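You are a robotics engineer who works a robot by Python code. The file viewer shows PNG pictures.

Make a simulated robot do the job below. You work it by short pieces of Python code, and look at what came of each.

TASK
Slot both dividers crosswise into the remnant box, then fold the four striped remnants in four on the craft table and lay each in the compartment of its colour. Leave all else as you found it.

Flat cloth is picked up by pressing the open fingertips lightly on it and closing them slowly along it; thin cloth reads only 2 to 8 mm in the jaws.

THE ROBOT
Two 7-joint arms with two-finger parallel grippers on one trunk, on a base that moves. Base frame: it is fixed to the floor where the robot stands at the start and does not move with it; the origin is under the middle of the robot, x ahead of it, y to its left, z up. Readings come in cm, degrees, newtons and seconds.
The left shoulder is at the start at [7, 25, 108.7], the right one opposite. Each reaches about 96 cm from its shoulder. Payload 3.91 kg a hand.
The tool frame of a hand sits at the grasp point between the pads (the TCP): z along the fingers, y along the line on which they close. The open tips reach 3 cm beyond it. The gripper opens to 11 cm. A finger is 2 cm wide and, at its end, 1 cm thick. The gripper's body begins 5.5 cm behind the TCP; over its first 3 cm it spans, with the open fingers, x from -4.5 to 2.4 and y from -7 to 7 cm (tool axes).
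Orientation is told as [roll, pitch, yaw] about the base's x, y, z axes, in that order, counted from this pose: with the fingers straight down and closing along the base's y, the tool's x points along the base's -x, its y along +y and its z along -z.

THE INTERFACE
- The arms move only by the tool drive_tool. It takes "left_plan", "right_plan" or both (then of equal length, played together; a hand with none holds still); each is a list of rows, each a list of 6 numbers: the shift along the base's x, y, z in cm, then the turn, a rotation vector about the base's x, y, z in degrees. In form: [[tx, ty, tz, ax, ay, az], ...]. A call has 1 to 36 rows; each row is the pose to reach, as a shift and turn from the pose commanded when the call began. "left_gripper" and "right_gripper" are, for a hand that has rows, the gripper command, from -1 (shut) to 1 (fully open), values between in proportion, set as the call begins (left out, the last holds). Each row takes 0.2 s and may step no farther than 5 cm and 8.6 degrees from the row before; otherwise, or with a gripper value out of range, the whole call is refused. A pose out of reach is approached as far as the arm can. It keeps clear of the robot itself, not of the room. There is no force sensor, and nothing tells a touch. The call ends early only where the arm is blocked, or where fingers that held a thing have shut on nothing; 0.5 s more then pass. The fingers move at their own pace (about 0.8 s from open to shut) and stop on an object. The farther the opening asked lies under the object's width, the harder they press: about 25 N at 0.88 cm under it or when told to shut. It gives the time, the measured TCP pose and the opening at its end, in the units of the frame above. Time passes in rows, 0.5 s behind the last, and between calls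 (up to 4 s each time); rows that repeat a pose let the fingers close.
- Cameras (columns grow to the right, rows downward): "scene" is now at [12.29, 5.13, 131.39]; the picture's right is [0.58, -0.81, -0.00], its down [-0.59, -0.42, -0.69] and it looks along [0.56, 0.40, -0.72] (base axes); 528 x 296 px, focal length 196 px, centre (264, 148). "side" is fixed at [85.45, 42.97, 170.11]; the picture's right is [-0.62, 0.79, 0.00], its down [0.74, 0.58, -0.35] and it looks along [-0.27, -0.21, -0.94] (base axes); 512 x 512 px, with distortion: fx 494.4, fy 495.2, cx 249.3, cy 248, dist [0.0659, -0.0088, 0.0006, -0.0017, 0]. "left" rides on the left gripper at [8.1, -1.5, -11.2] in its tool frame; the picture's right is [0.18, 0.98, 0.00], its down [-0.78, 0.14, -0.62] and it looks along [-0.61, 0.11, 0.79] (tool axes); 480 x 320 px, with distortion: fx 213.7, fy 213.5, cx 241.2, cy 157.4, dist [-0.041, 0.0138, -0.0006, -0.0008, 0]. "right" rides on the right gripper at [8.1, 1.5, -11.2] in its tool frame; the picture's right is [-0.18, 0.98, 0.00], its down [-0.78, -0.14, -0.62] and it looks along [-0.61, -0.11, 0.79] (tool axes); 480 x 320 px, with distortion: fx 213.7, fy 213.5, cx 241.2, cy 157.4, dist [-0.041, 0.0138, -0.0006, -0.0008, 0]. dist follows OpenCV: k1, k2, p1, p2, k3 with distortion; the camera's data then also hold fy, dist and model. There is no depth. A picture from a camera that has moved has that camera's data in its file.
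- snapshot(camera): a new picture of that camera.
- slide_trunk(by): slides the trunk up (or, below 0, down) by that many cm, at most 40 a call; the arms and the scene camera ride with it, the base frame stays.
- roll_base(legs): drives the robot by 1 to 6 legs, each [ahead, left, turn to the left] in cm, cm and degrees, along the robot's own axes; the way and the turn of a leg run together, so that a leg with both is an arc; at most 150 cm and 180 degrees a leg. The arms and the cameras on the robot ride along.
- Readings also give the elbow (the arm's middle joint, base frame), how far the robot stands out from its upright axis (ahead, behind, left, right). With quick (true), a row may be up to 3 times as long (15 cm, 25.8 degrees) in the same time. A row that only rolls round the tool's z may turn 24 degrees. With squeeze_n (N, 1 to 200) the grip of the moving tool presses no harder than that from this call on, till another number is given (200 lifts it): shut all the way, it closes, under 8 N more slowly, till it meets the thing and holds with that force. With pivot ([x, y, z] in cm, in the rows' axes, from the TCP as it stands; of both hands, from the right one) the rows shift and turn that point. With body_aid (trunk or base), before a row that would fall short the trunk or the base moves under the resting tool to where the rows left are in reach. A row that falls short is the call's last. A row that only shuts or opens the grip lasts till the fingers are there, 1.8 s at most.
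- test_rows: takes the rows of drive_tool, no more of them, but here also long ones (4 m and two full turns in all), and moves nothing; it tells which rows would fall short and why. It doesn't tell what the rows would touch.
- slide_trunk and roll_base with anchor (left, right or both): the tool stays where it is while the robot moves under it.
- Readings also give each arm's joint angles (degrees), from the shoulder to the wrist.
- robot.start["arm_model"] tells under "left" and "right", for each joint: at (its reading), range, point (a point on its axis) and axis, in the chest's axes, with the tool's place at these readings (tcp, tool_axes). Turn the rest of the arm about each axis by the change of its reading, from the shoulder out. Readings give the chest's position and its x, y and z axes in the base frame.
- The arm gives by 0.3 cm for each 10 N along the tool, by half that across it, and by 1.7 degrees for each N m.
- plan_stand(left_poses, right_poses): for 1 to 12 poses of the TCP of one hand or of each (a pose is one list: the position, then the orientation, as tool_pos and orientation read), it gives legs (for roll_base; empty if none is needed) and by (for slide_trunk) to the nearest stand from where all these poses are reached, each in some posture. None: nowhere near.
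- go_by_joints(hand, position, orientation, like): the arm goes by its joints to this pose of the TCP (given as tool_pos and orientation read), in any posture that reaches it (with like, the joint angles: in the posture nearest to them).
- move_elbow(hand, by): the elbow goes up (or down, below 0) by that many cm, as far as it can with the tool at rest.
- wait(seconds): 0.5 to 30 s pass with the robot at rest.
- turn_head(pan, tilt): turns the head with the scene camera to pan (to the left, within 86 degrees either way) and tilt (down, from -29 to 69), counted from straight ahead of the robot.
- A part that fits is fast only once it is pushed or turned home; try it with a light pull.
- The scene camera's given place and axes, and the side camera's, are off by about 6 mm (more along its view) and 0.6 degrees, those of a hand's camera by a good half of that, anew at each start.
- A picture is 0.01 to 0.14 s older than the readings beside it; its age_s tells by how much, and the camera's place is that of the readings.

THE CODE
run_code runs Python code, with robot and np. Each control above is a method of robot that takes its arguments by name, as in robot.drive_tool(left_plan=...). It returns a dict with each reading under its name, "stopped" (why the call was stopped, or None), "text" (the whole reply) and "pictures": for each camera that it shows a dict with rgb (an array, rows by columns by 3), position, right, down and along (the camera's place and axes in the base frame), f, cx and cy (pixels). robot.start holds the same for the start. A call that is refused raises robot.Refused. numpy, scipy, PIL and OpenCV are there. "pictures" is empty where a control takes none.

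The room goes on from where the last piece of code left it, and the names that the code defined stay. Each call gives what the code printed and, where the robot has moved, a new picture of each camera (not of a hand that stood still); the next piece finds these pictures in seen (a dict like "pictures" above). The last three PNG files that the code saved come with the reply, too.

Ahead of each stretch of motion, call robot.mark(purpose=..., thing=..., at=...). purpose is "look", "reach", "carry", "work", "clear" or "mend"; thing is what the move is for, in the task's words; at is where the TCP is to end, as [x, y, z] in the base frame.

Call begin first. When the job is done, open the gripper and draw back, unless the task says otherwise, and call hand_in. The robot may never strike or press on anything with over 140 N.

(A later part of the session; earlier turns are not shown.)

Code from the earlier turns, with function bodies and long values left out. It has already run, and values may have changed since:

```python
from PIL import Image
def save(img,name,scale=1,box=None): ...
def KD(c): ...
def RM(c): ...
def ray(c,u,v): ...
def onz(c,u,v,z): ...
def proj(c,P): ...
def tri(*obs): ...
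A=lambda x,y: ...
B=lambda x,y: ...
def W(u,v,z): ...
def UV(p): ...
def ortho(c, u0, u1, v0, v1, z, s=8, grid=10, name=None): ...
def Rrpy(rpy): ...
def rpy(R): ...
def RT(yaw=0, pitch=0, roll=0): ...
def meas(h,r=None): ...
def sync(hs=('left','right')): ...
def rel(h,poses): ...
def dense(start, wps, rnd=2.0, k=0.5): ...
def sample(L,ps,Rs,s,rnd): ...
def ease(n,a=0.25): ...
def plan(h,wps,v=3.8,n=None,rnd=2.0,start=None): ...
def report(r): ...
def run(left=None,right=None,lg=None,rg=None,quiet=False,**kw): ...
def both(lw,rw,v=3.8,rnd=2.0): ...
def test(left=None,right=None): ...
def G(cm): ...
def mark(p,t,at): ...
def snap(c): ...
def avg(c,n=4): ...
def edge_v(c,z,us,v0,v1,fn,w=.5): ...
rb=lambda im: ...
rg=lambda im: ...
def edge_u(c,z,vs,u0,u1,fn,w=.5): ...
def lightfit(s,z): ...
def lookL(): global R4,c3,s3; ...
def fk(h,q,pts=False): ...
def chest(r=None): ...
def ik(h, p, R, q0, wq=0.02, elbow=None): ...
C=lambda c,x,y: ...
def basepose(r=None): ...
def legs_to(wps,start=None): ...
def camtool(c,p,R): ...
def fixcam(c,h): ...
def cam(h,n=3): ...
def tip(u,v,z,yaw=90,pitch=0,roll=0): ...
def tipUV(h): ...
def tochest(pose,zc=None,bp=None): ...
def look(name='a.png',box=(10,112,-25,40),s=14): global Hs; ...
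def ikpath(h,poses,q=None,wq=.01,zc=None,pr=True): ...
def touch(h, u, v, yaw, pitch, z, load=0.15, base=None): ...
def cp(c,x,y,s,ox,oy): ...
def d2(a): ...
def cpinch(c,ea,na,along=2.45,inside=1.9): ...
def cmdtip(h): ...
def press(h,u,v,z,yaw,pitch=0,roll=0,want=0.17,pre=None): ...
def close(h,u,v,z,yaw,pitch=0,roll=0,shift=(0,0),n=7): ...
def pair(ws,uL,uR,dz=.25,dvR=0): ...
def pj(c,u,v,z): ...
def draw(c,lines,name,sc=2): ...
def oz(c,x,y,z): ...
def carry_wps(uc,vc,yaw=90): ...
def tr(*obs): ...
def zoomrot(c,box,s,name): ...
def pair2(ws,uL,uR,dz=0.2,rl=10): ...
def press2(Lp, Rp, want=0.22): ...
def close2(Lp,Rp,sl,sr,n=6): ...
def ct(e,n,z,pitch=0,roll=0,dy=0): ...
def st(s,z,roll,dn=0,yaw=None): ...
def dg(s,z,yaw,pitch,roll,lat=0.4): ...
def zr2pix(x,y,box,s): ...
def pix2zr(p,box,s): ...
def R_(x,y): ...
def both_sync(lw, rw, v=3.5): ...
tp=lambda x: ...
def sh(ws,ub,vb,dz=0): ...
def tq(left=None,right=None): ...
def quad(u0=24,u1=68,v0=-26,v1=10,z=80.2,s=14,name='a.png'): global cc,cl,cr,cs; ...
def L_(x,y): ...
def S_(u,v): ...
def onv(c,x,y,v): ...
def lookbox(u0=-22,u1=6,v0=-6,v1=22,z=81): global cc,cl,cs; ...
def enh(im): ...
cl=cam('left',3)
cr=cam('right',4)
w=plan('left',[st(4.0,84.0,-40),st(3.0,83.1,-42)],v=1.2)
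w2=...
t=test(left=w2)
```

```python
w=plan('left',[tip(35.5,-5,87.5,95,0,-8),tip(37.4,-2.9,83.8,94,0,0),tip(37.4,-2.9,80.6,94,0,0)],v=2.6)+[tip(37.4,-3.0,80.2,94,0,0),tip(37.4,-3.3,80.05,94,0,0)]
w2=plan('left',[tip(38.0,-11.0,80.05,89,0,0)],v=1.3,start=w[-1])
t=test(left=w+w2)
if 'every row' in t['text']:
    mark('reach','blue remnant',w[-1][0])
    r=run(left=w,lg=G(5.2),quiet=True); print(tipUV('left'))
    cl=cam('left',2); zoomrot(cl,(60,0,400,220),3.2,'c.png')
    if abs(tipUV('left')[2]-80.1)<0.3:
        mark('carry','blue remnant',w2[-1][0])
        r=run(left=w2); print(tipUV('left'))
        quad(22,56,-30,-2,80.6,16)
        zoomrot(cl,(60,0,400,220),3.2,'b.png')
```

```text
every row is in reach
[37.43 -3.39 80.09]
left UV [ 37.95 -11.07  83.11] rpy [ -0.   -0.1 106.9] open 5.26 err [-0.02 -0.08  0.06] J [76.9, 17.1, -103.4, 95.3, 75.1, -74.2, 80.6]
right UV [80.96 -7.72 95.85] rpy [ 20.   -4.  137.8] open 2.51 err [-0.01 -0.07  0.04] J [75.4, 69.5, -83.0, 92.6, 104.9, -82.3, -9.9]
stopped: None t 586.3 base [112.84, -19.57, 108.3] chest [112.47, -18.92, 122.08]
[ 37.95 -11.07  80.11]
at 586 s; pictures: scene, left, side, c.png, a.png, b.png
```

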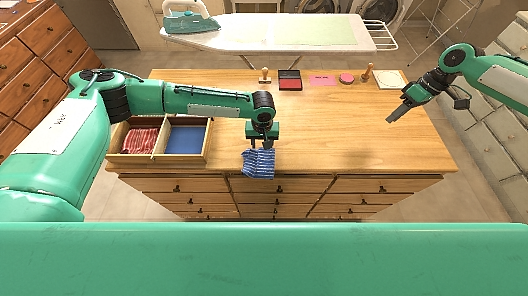

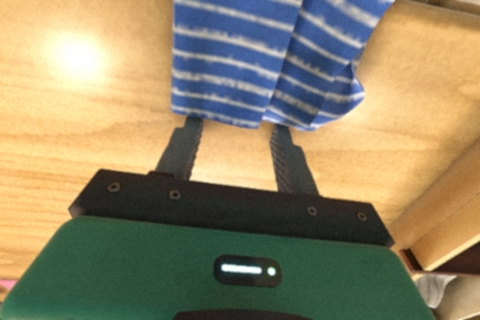

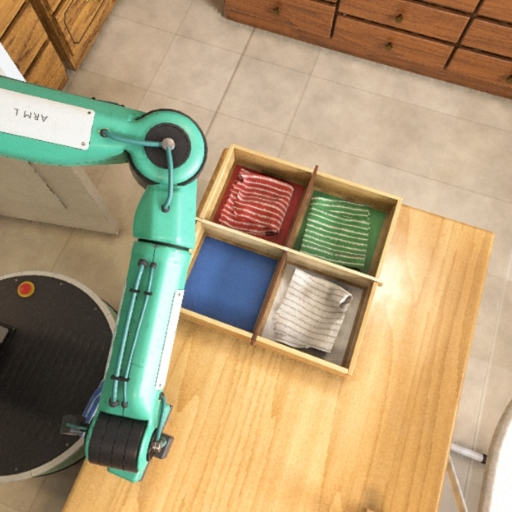

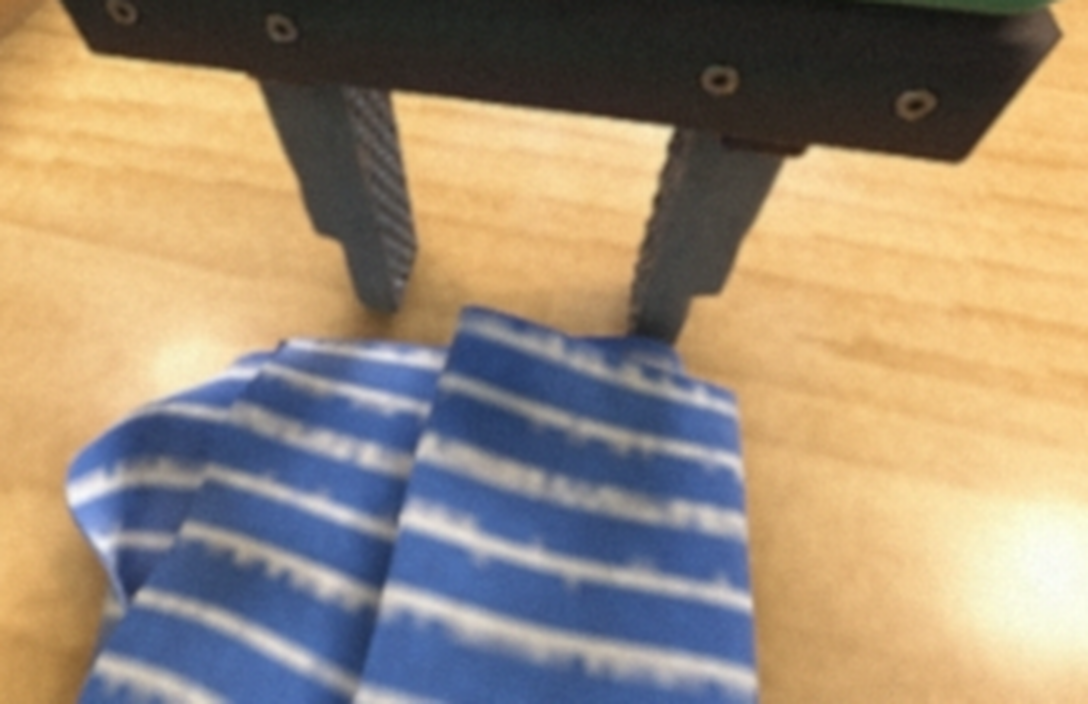

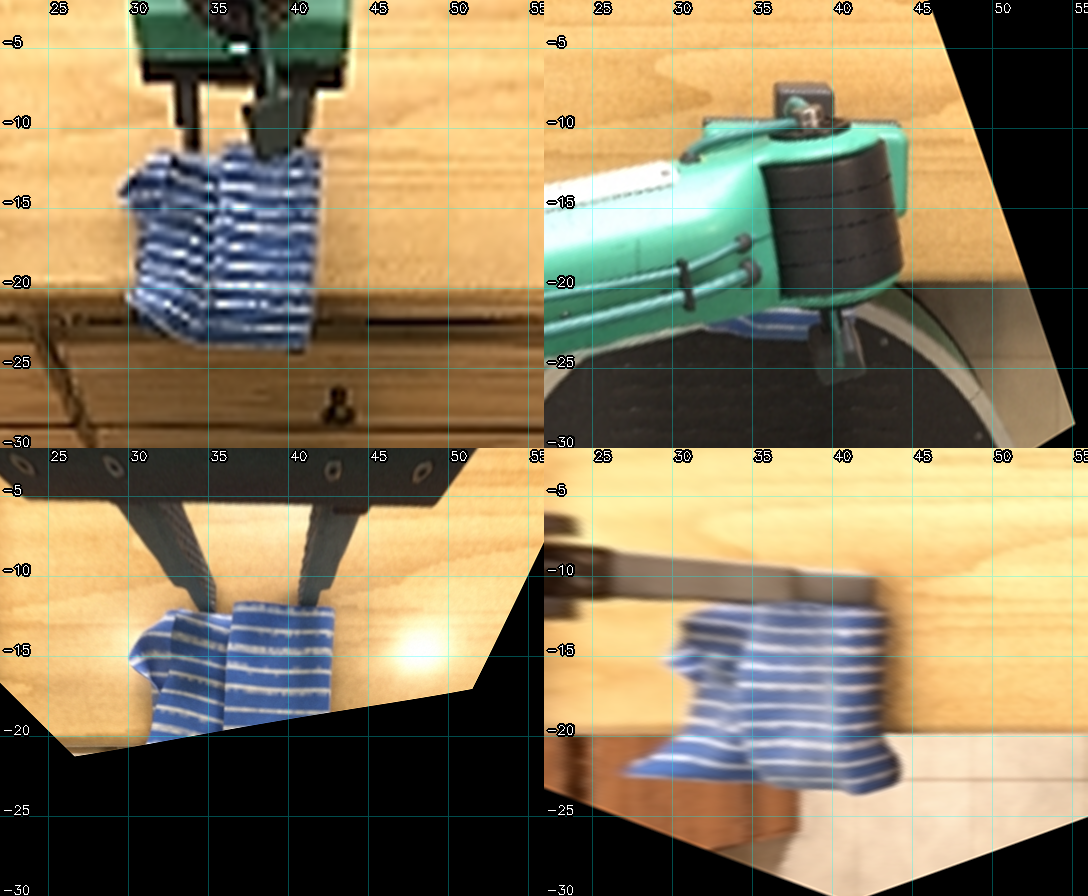

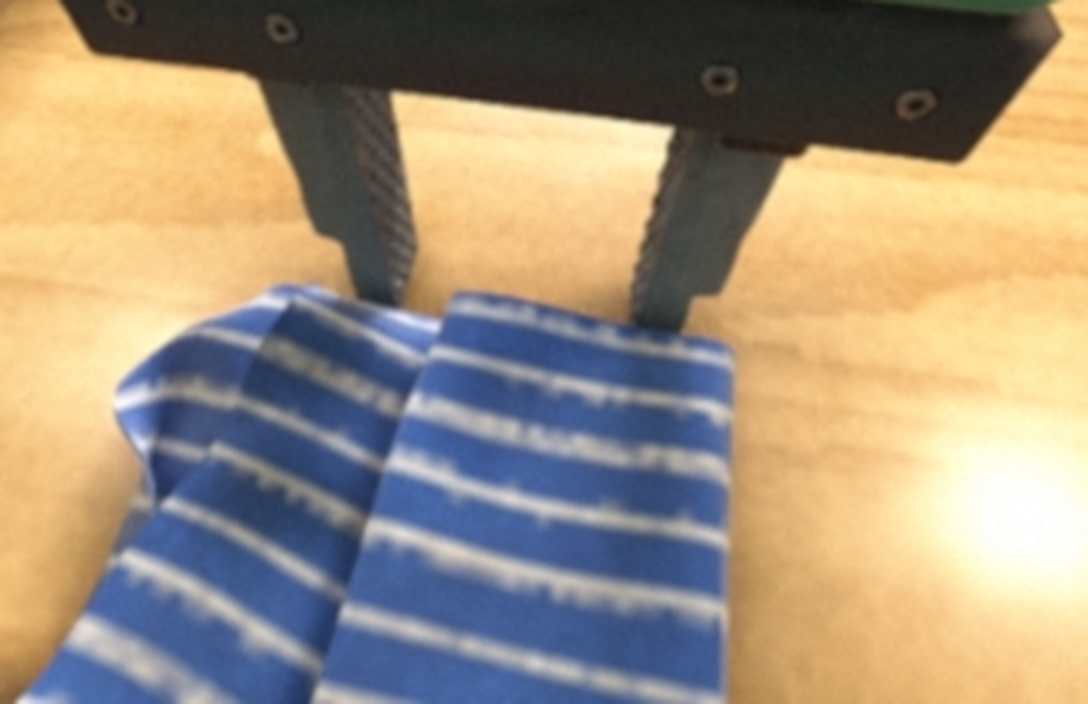

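```python
w=[tip(38.0,-10.8,80.7,89,0,0)]
w+=plan('left',[tip(38,-10.3,85.8,82,0,0),tip(36.5,-18.5,89.3,38,0,22),tip(36.2,-26,87.3,3,0,47),tip(36.5,-26.5,82.8,-9,0,63)],v=3.2,start=w[-1])
t=test(left=w+[tip(36.7,-23.8,80.1,-12,0,70),tip(37.4,-20.0,80.0,-12,0,70),tip(37.4,-20.0,82.6,-12,0,70)])
if 'every row' in t['text']:
    mark('reach','blue remnant',tip(37.4,-20,80,-12,0,70)[0])
    r=run(left=w,lg=G(7.0)); print(tipUV('left'))
    cl=cam('left',3); cs=cam('side',2); cc=cam('scene',3)
    zoomrot(cl,(140,0,340,190),5,'b.png')
    a,b=[ortho(x,22,52,-34,-6,80.3,18,5) for x in (cc,cs)]
    Image.fromarray(np.hstack([a,b]).astype(np.uint8)).save('a.png')
```

```text
every row is in reach
left UV [ 36.06 -29.2   84.19] rpy [62.9  0.2  8.8] open 6.95 err [-0.   -0.06  0.03] J [79.0, -9.0, -146.7, 128.9, 10.1, -115.2, 60.3]
right UV [80.97 -7.72 95.85] rpy [ 20.   -4.  137.8] open 2.51 err [-0.   -0.07  0.04] J [76.6, 69.5, -84.7, 92.5, 105.3, -81.8, -10.0]
stopped: None t 591.8 base [112.84, -19.57, 108.3] chest [112.52, -18.96, 122.17]
[ 36.47 -26.56  82.82]
at 592 s; pictures: scene, left, side, b.png, a.png
```

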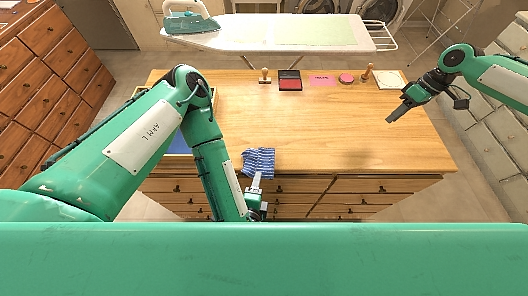

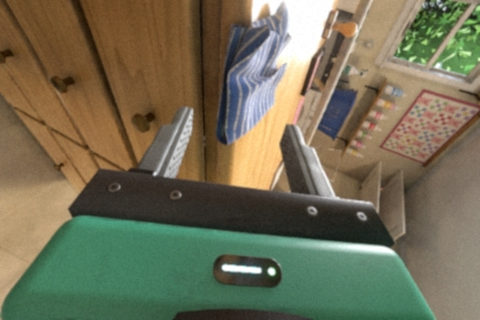

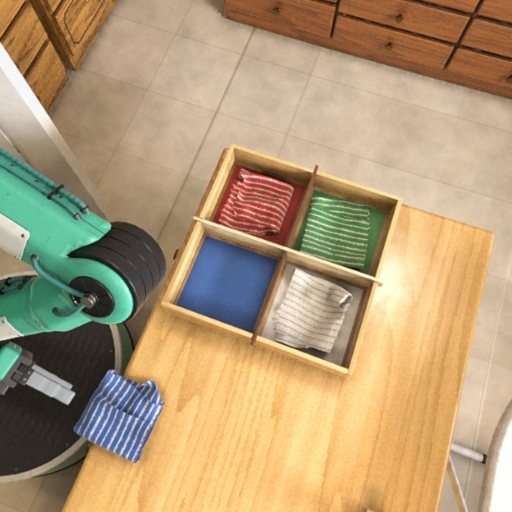

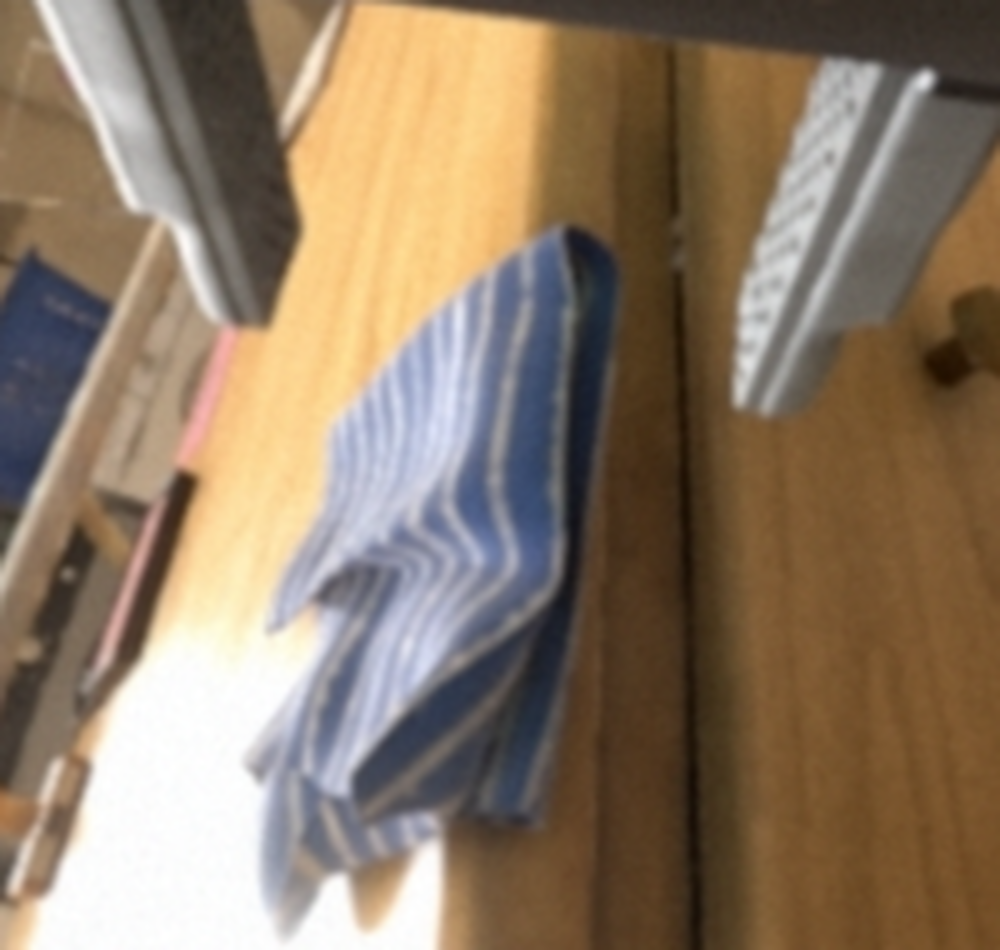

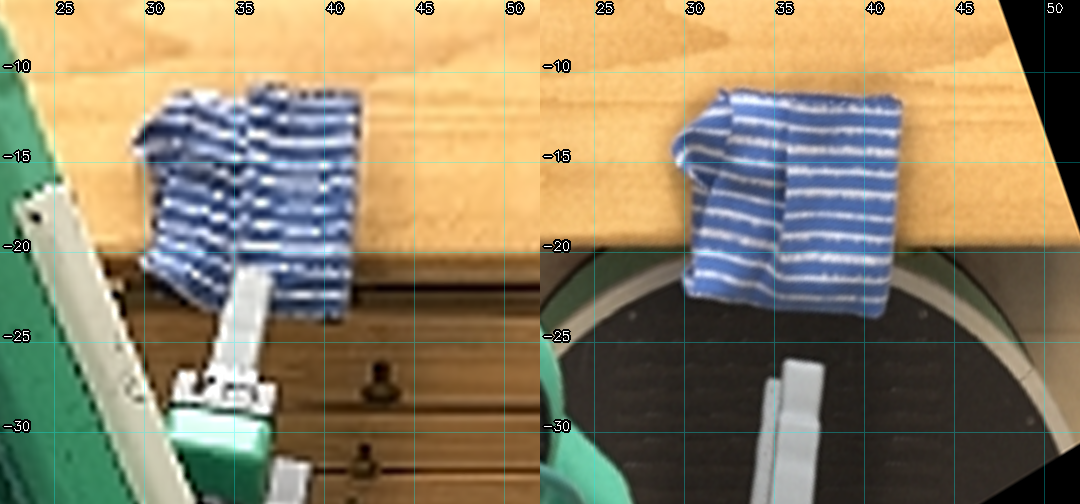

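```python
w=plan('left',[tip(36.2,-24,81.2,-12,0,70),tip(36.9,-20.0,81.0,-12,0,70),tip(36.95,-19.8,82.5,-12,0,70)],v=1.7,rnd=.8)
t=test(left=w)
if 'every row' in t['text']:
    r=run(left=w,quiet=True); print(tipUV('left'))
    cl=cam('left',2); zoomrot(cl,(140,0,340,190),4,'c.png')
    mark('work','blue remnant',tip(36.8,-20.7,81.8,-12,0,70)[0])
    w=[tip(36.95-0.2*f,-19.8-0.9*f,82.5-0.7*f,-12,0,70) for f in (.35,.7,1,1,1)]
    r=run(left=w,lg=-1,squeeze_n=25); print(tipUV('left'))
    cl=cam('left',3); cs=cam('side',2); cc=cam('scene',3)
    zoomrot(cl,(140,0,340,190),5,'b.png')
    a,b=[ortho(x,22,52,-34,-6,80.3,18,5) for x in (cc,cs)]
    Image.fromarray(np.hstack([a,b]).astype(np.uint8)).save('a.png')
```

```text
every row is in reach
[ 36.94 -19.87  82.54]
left UV [ 36.15 -23.58  82.85] rpy [69.7 -0.1  5.7] open 0.26 err [ 0.03 -0.12  0.02] J [67.9, 11.1, -135.8, 122.4, -18.0, -106.4, 34.1]
right UV [80.98 -7.71 95.83] rpy [ 20.   -4.  137.8] open 2.51 err [ 0.01 -0.06  0.02] J [76.6, 69.5, -84.7, 92.5, 105.3, -81.8, -10.1]
stopped: None t 594.9 base [112.84, -19.57, 108.3] chest [112.5, -18.97, 122.08]
[ 36.74 -20.83  81.81]
at 595 s; pictures: scene, left, side, c.png, b.png, a.png
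```

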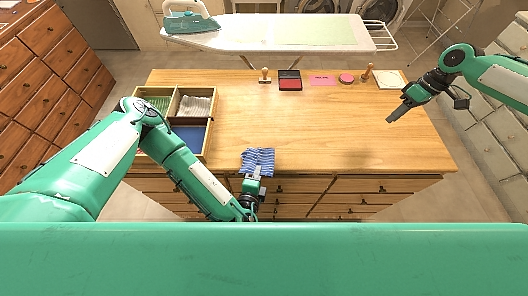

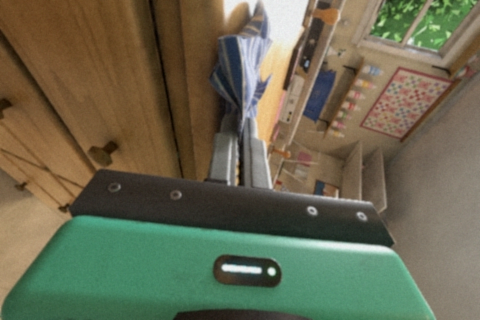

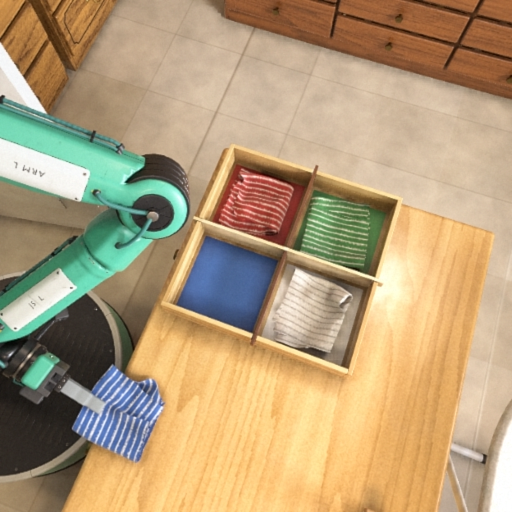

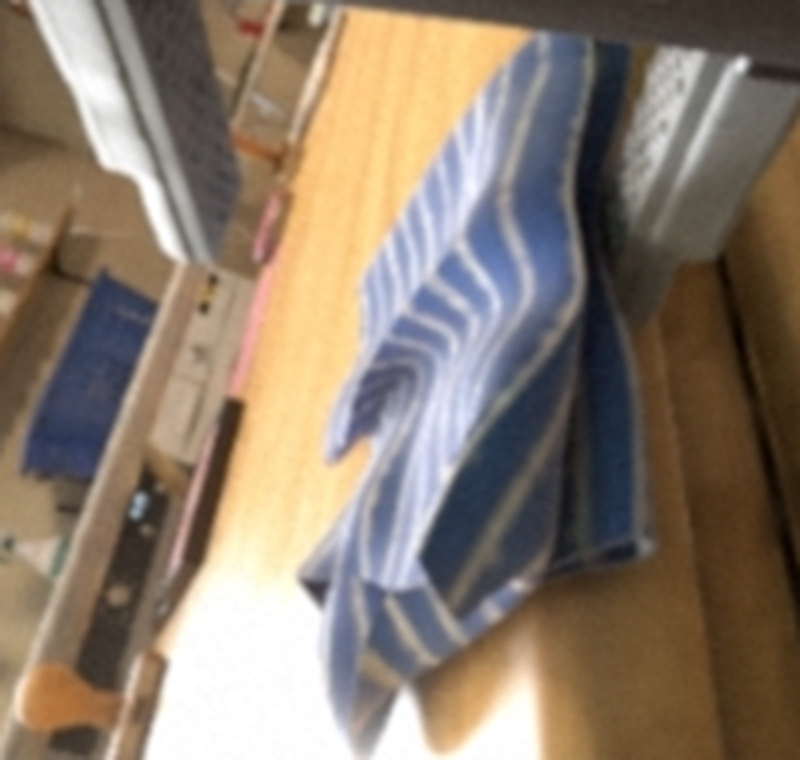

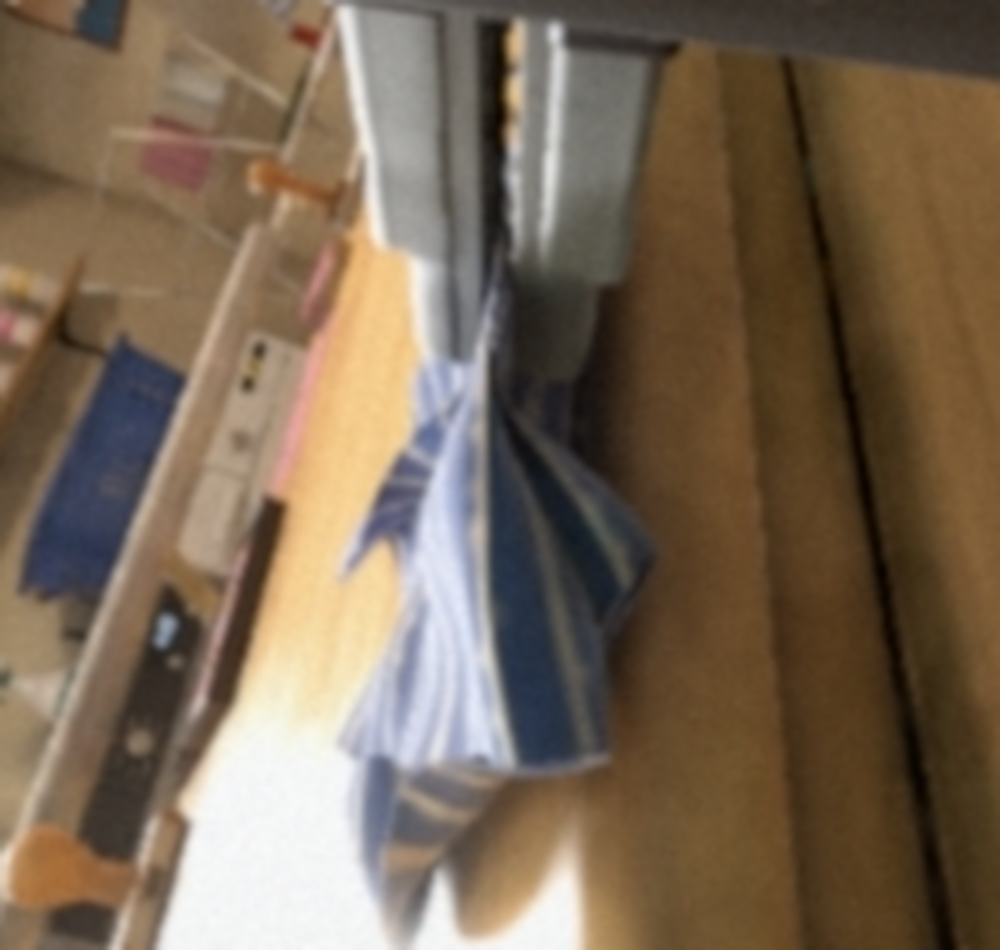

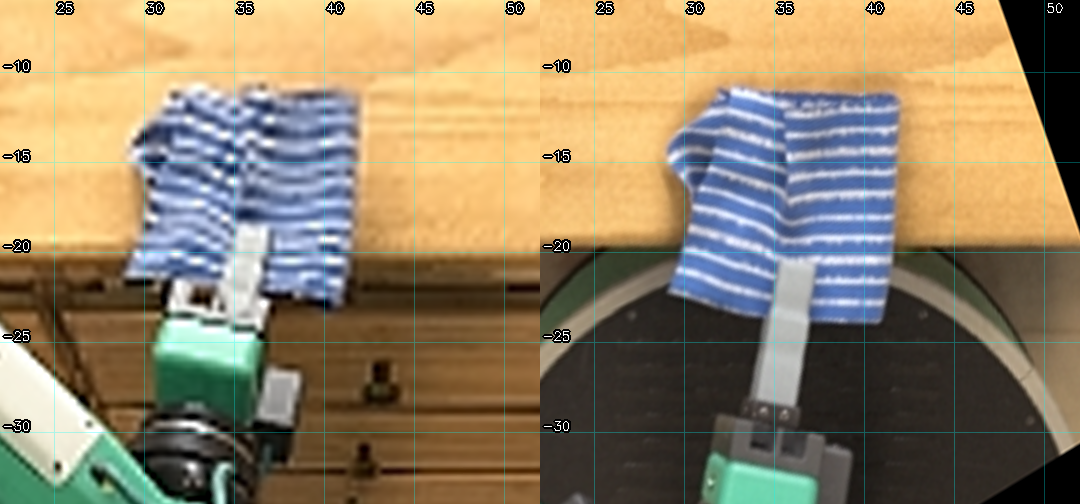

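```python
vb=-9.6
w=plan('left',[tip(36.3,-19,85.5,-14,0,62),tip(33.5,-14,92,-45,0,48),tip(27.5,-10.3,94.5,-85,0,38),tip(20.9,vb,92.8,-96,0,35),tip(14.8,vb,90.6,-96,0,35),tip(10.2,vb,87.6,-96,0,33)],v=2.9)
rest=[tip(7.5,vb,84.5,-96,0,28),tip(6.3,vb,82.4,-96,0,23),tip(4,vb,88,-96,0,18),tip(4,vb,95,-90,0,8)]
t=test(left=w+rest); print(len(w))
if 'every row' in t['text']:
    mark('carry','blue remnant',rest[1][0])
    r=run(left=w); print(tipUV('left'))
    lookbox(-4,24,-22,6)
```

```text
every row is in reach
26
left UV [ 8.45 -9.53 90.18] rpy [ 32.8  -0.2 -78.2] open 0.26 err [-0.09 -0.13  0.06] J [35.9, 55.7, -40.8, 100.8, 93.1, -81.3, -155.9]
right UV [80.9  -7.72 95.88] rpy [ 19.9  -4.  137.8] open 2.51 err [-0.06 -0.09  0.07] J [76.6, 69.5, -84.7, 92.4, 105.4, -81.8, -10.2]
stopped: None t 603.2 base [112.84, -19.57, 108.3] chest [112.35, -19.03, 122.05]
[10.07 -9.71 87.66]
at 604 s; pictures: scene, left, side, b.png, a.png
```

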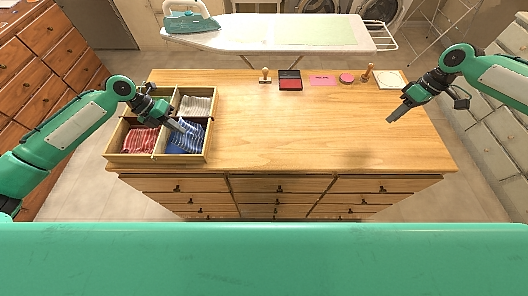

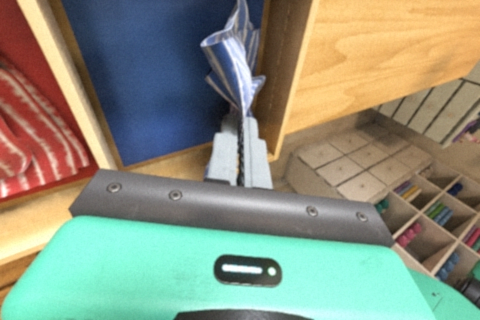

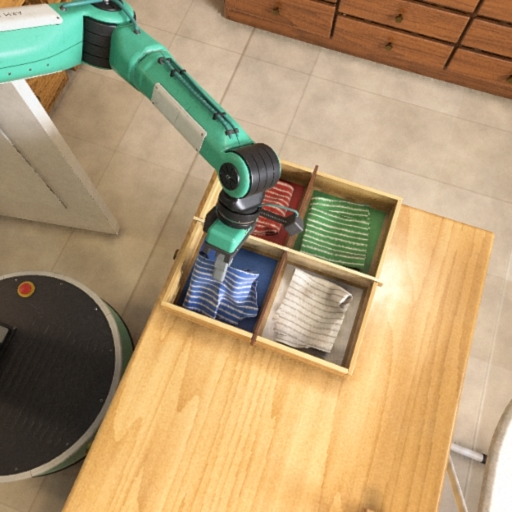

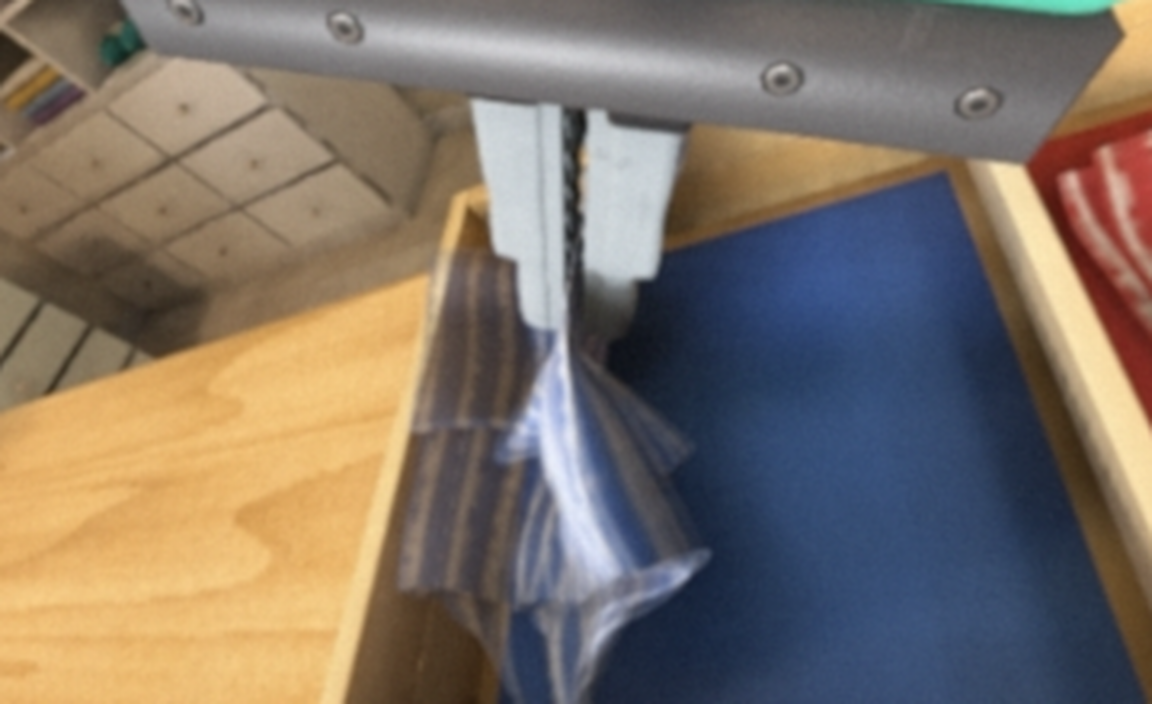

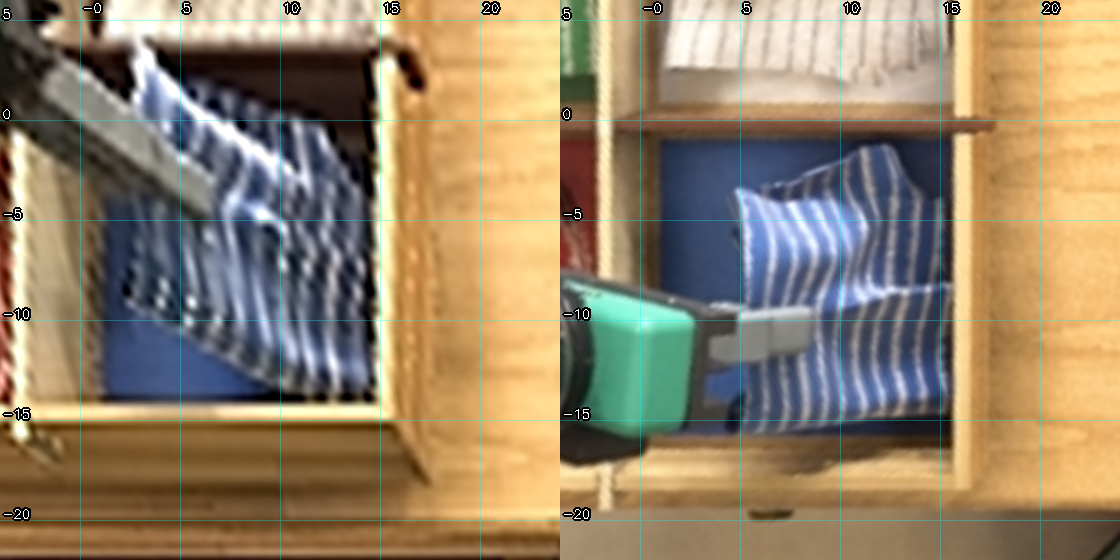

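```python
w=plan('left',[tip(7.6,-9.7,84.5,-95,0,28),tip(6.4,-9.7,82.4,-95,0,23)],v=1.8)
t=test(left=w)
if 'every row' in t['text']:
    r=run(left=w); print(tipUV('left'))
    lookbox(-4,24,-22,6)
```

```text
every row is in reach
left UV [ 5.19 -9.68 85.29] rpy [ 23.1  -0.1 -77.4] open 0.26 err [-0.02 -0.09  0.13] J [34.6, 56.5, -44.3, 99.1, 83.7, -80.3, -156.4]
right UV [80.94 -7.74 95.88] rpy [ 19.9  -4.  137.8] open 2.51 err [-0.02 -0.1   0.07] J [76.6, 69.5, -84.7, 92.4, 105.4, -81.8, -10.2]
stopped: None t 605.4 base [112.85, -19.57, 108.3] chest [112.39, -19.04, 122.06]
[ 6.36 -9.79 82.53]
at 605 s; pictures: scene, left, side, b.png, a.png
```

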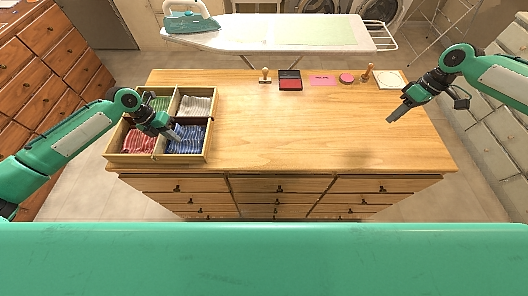

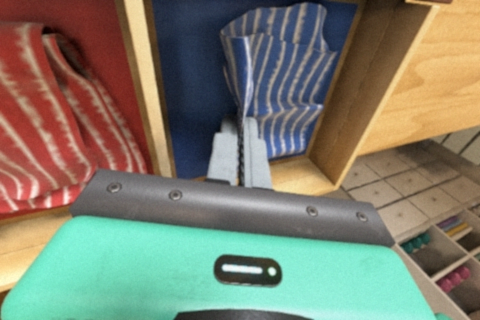

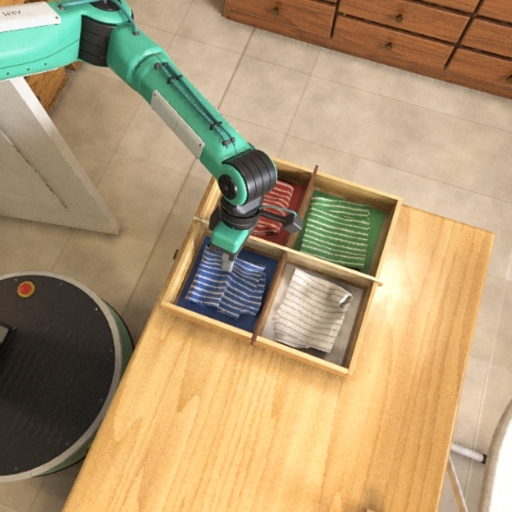

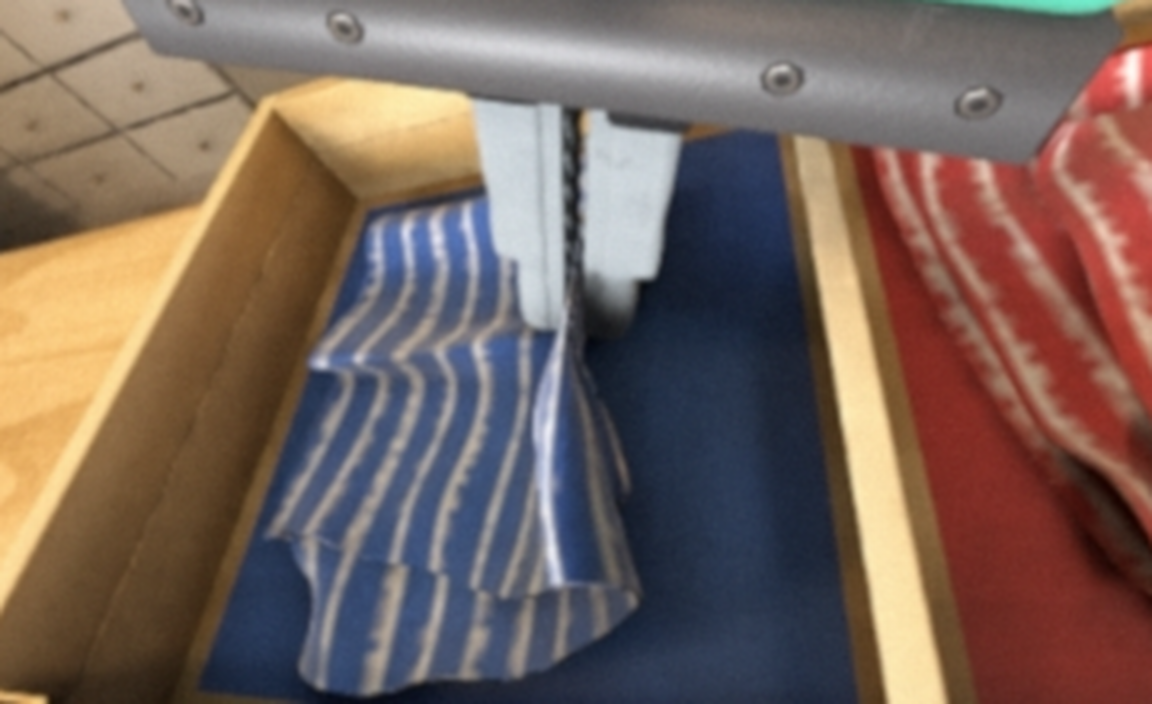

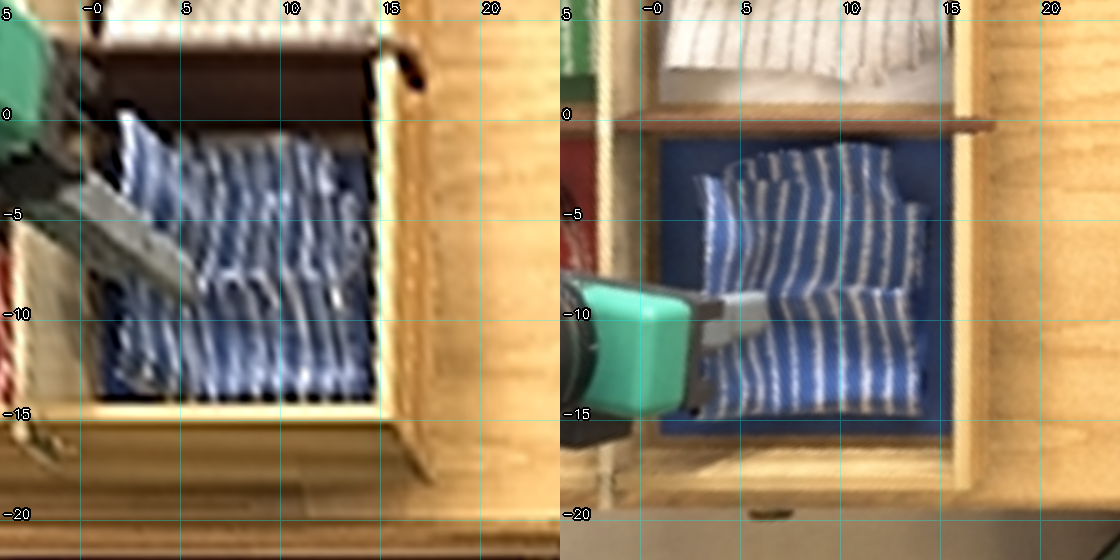

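```python
w2=[tip(6.3,-9.7,82.35,-95,0,23),tip(6.15,-9.7,82.5,-95,0,23)]
w2+=plan('left',[tip(5.4,-9.7,84.5,-95,0,22),tip(4.3,-9.7,88,-94,0,18),tip(4.5,-9.7,94,-88,0,8)],v=2.2,start=w2[-1])
t=test(left=w2)
if 'every row' in t['text']:
    mark('clear','blue remnant',w2[-1][0])
    r=run(left=w2,lg=G(2.6)); print(tipUV('left'))
    lookbox(-4,24,-22,6)
    Image.fromarray(enh(ortho(cam('side',8),-2,20,-20,2,81.5,44,2))).save('c.png')
```

```text
every row is in reach
left UV [ 4.   -9.82 97.04] rpy [  8.   -0.1 -70.3] open 2.57 err [-0.05 -0.13  0.07] J [47.3, 58.5, -44.4, 109.3, 78.3, -97.8, -137.1]
right UV [80.91 -7.71 95.87] rpy [ 19.9  -4.  137.8] open 2.51 err [-0.06 -0.08  0.06] J [76.6, 69.5, -84.7, 92.5, 105.4, -81.9, -10.2]
stopped: None t 607.6 base [112.85, -19.57, 108.3] chest [112.36, -19.01, 122.05]
[ 4.42 -9.81 94.07]
at 608 s; pictures: scene, left, side, b.png, a.png, c.png
```

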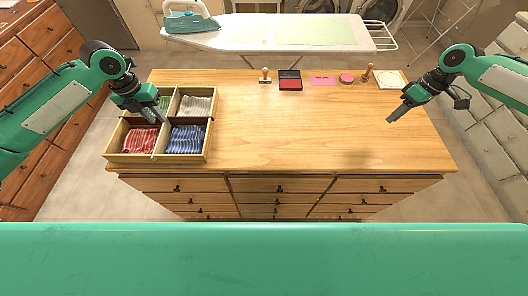

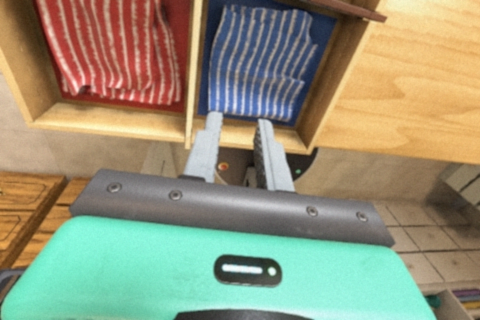

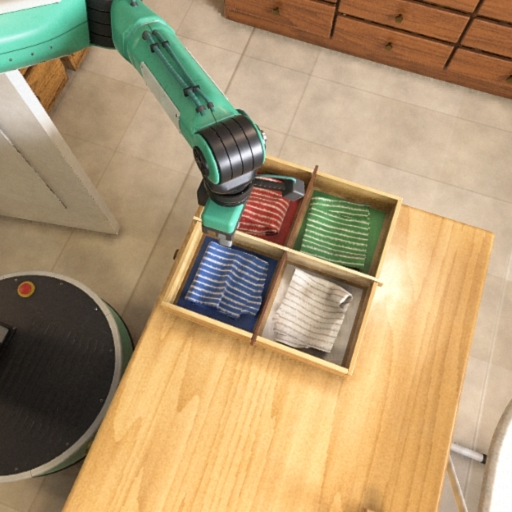

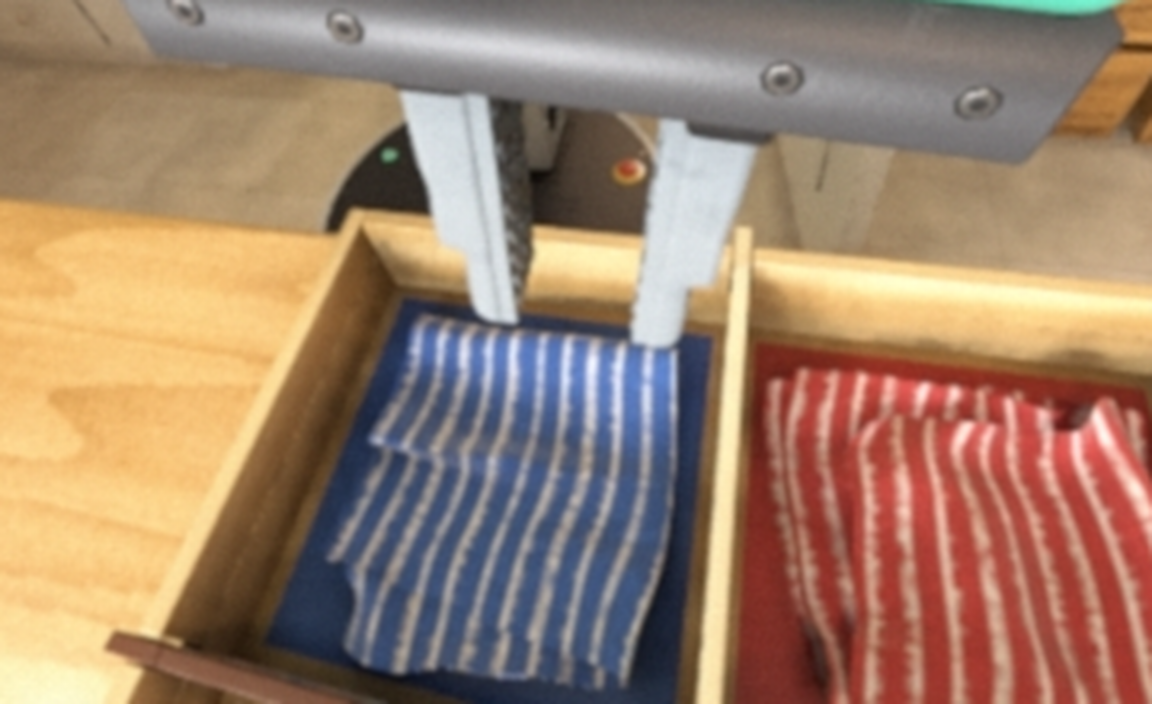

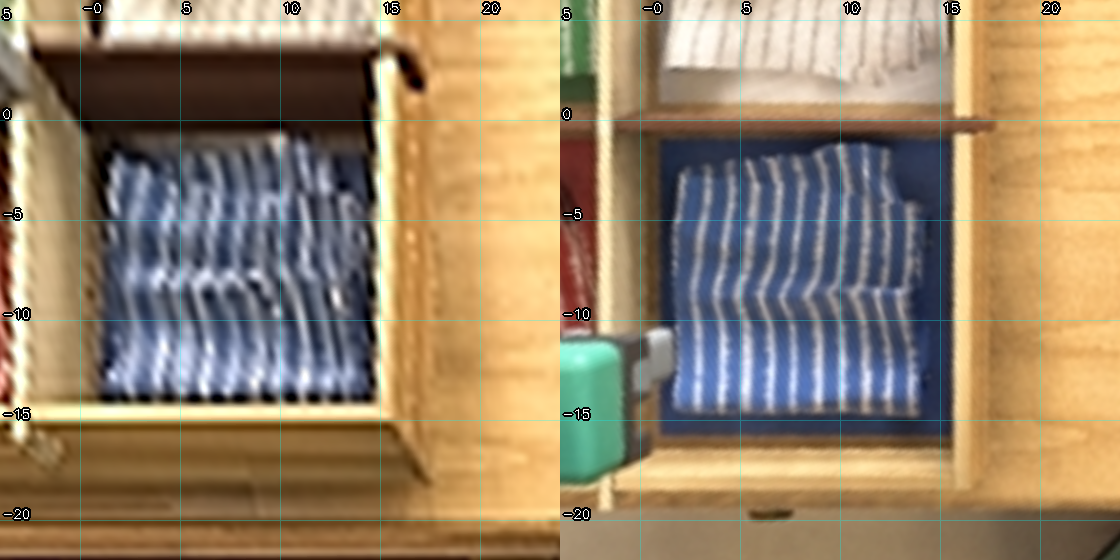

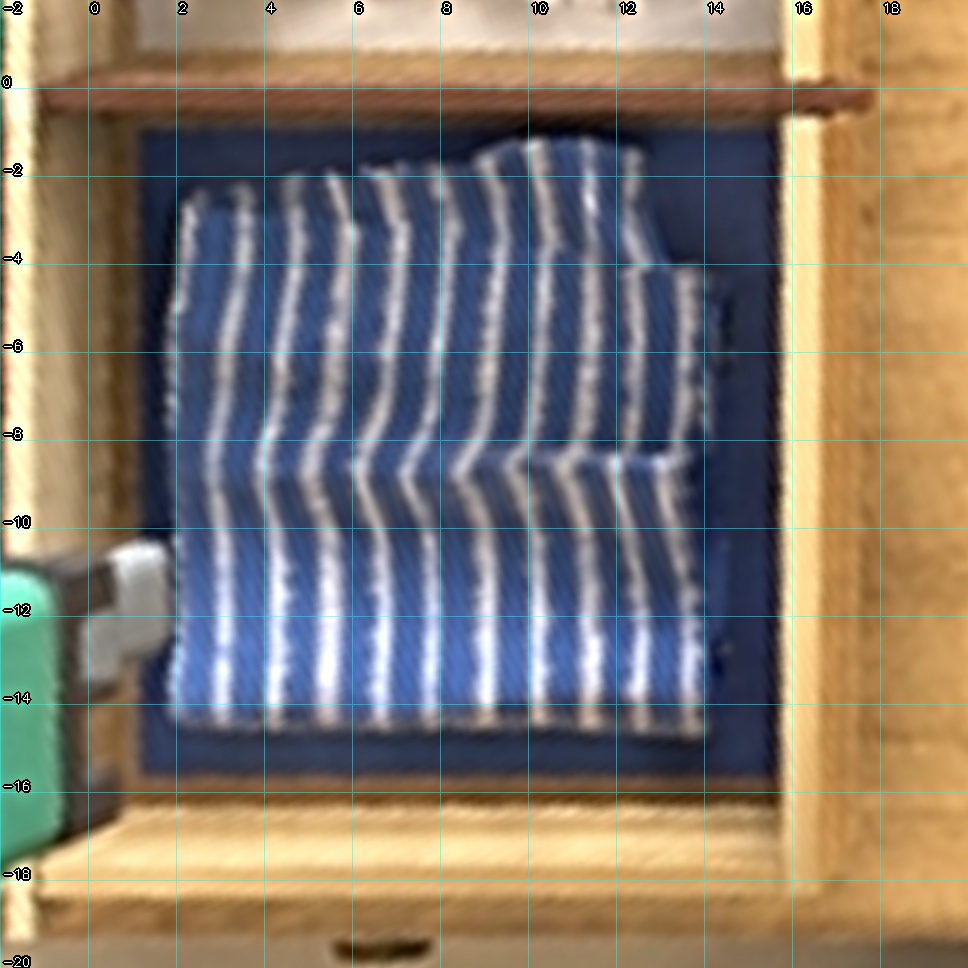

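```python
l,r_=both_sync([tip(14,-14,100,-62,0,5),tip(26,-19,103,-30,0,0)],[tip(80,-12,97,115,-3,16),tip(78,-18,102,105,0,10)],3.4)
t=test(left=l,right=r_)
if 'every row' in t['text']:
    mark('clear','remnant box',l[-1][0])
    r=run(left=l,right=r_,lg=1,rg=1)
    cs=cam('side',8); cc=cam('scene',8)
    Image.fromarray(enh(ortho(cs,-22,22,-22,22,81.2,22,0))).save('a.png')
    save(cc['rgb'],'b.png',3.6,(90,50,470,190))
```

```text
every row is in reach
left UV [ 25.99 -19.11 106.06] rpy [ -0.1   0.1 -12.2] open 11.0 err [ 0.03 -0.11  0.06] J [83.8, 38.3, -77.8, 125.1, 90.7, -99.7, -33.9]
right UV [ 78.5  -17.87 105.04] rpy [ 10.1  -0.3 123.1] open 11.0 err [ 0.   -0.01  0.09] J [84.5, 81.6, -81.1, 118.6, 100.1, -89.3, 22.0]
stopped: None t 610.2 base [112.84, -19.57, 108.3] chest [112.43, -19.02, 122.08]
at 610 s; pictures: scene, right, left, side, a.png, b.png
```

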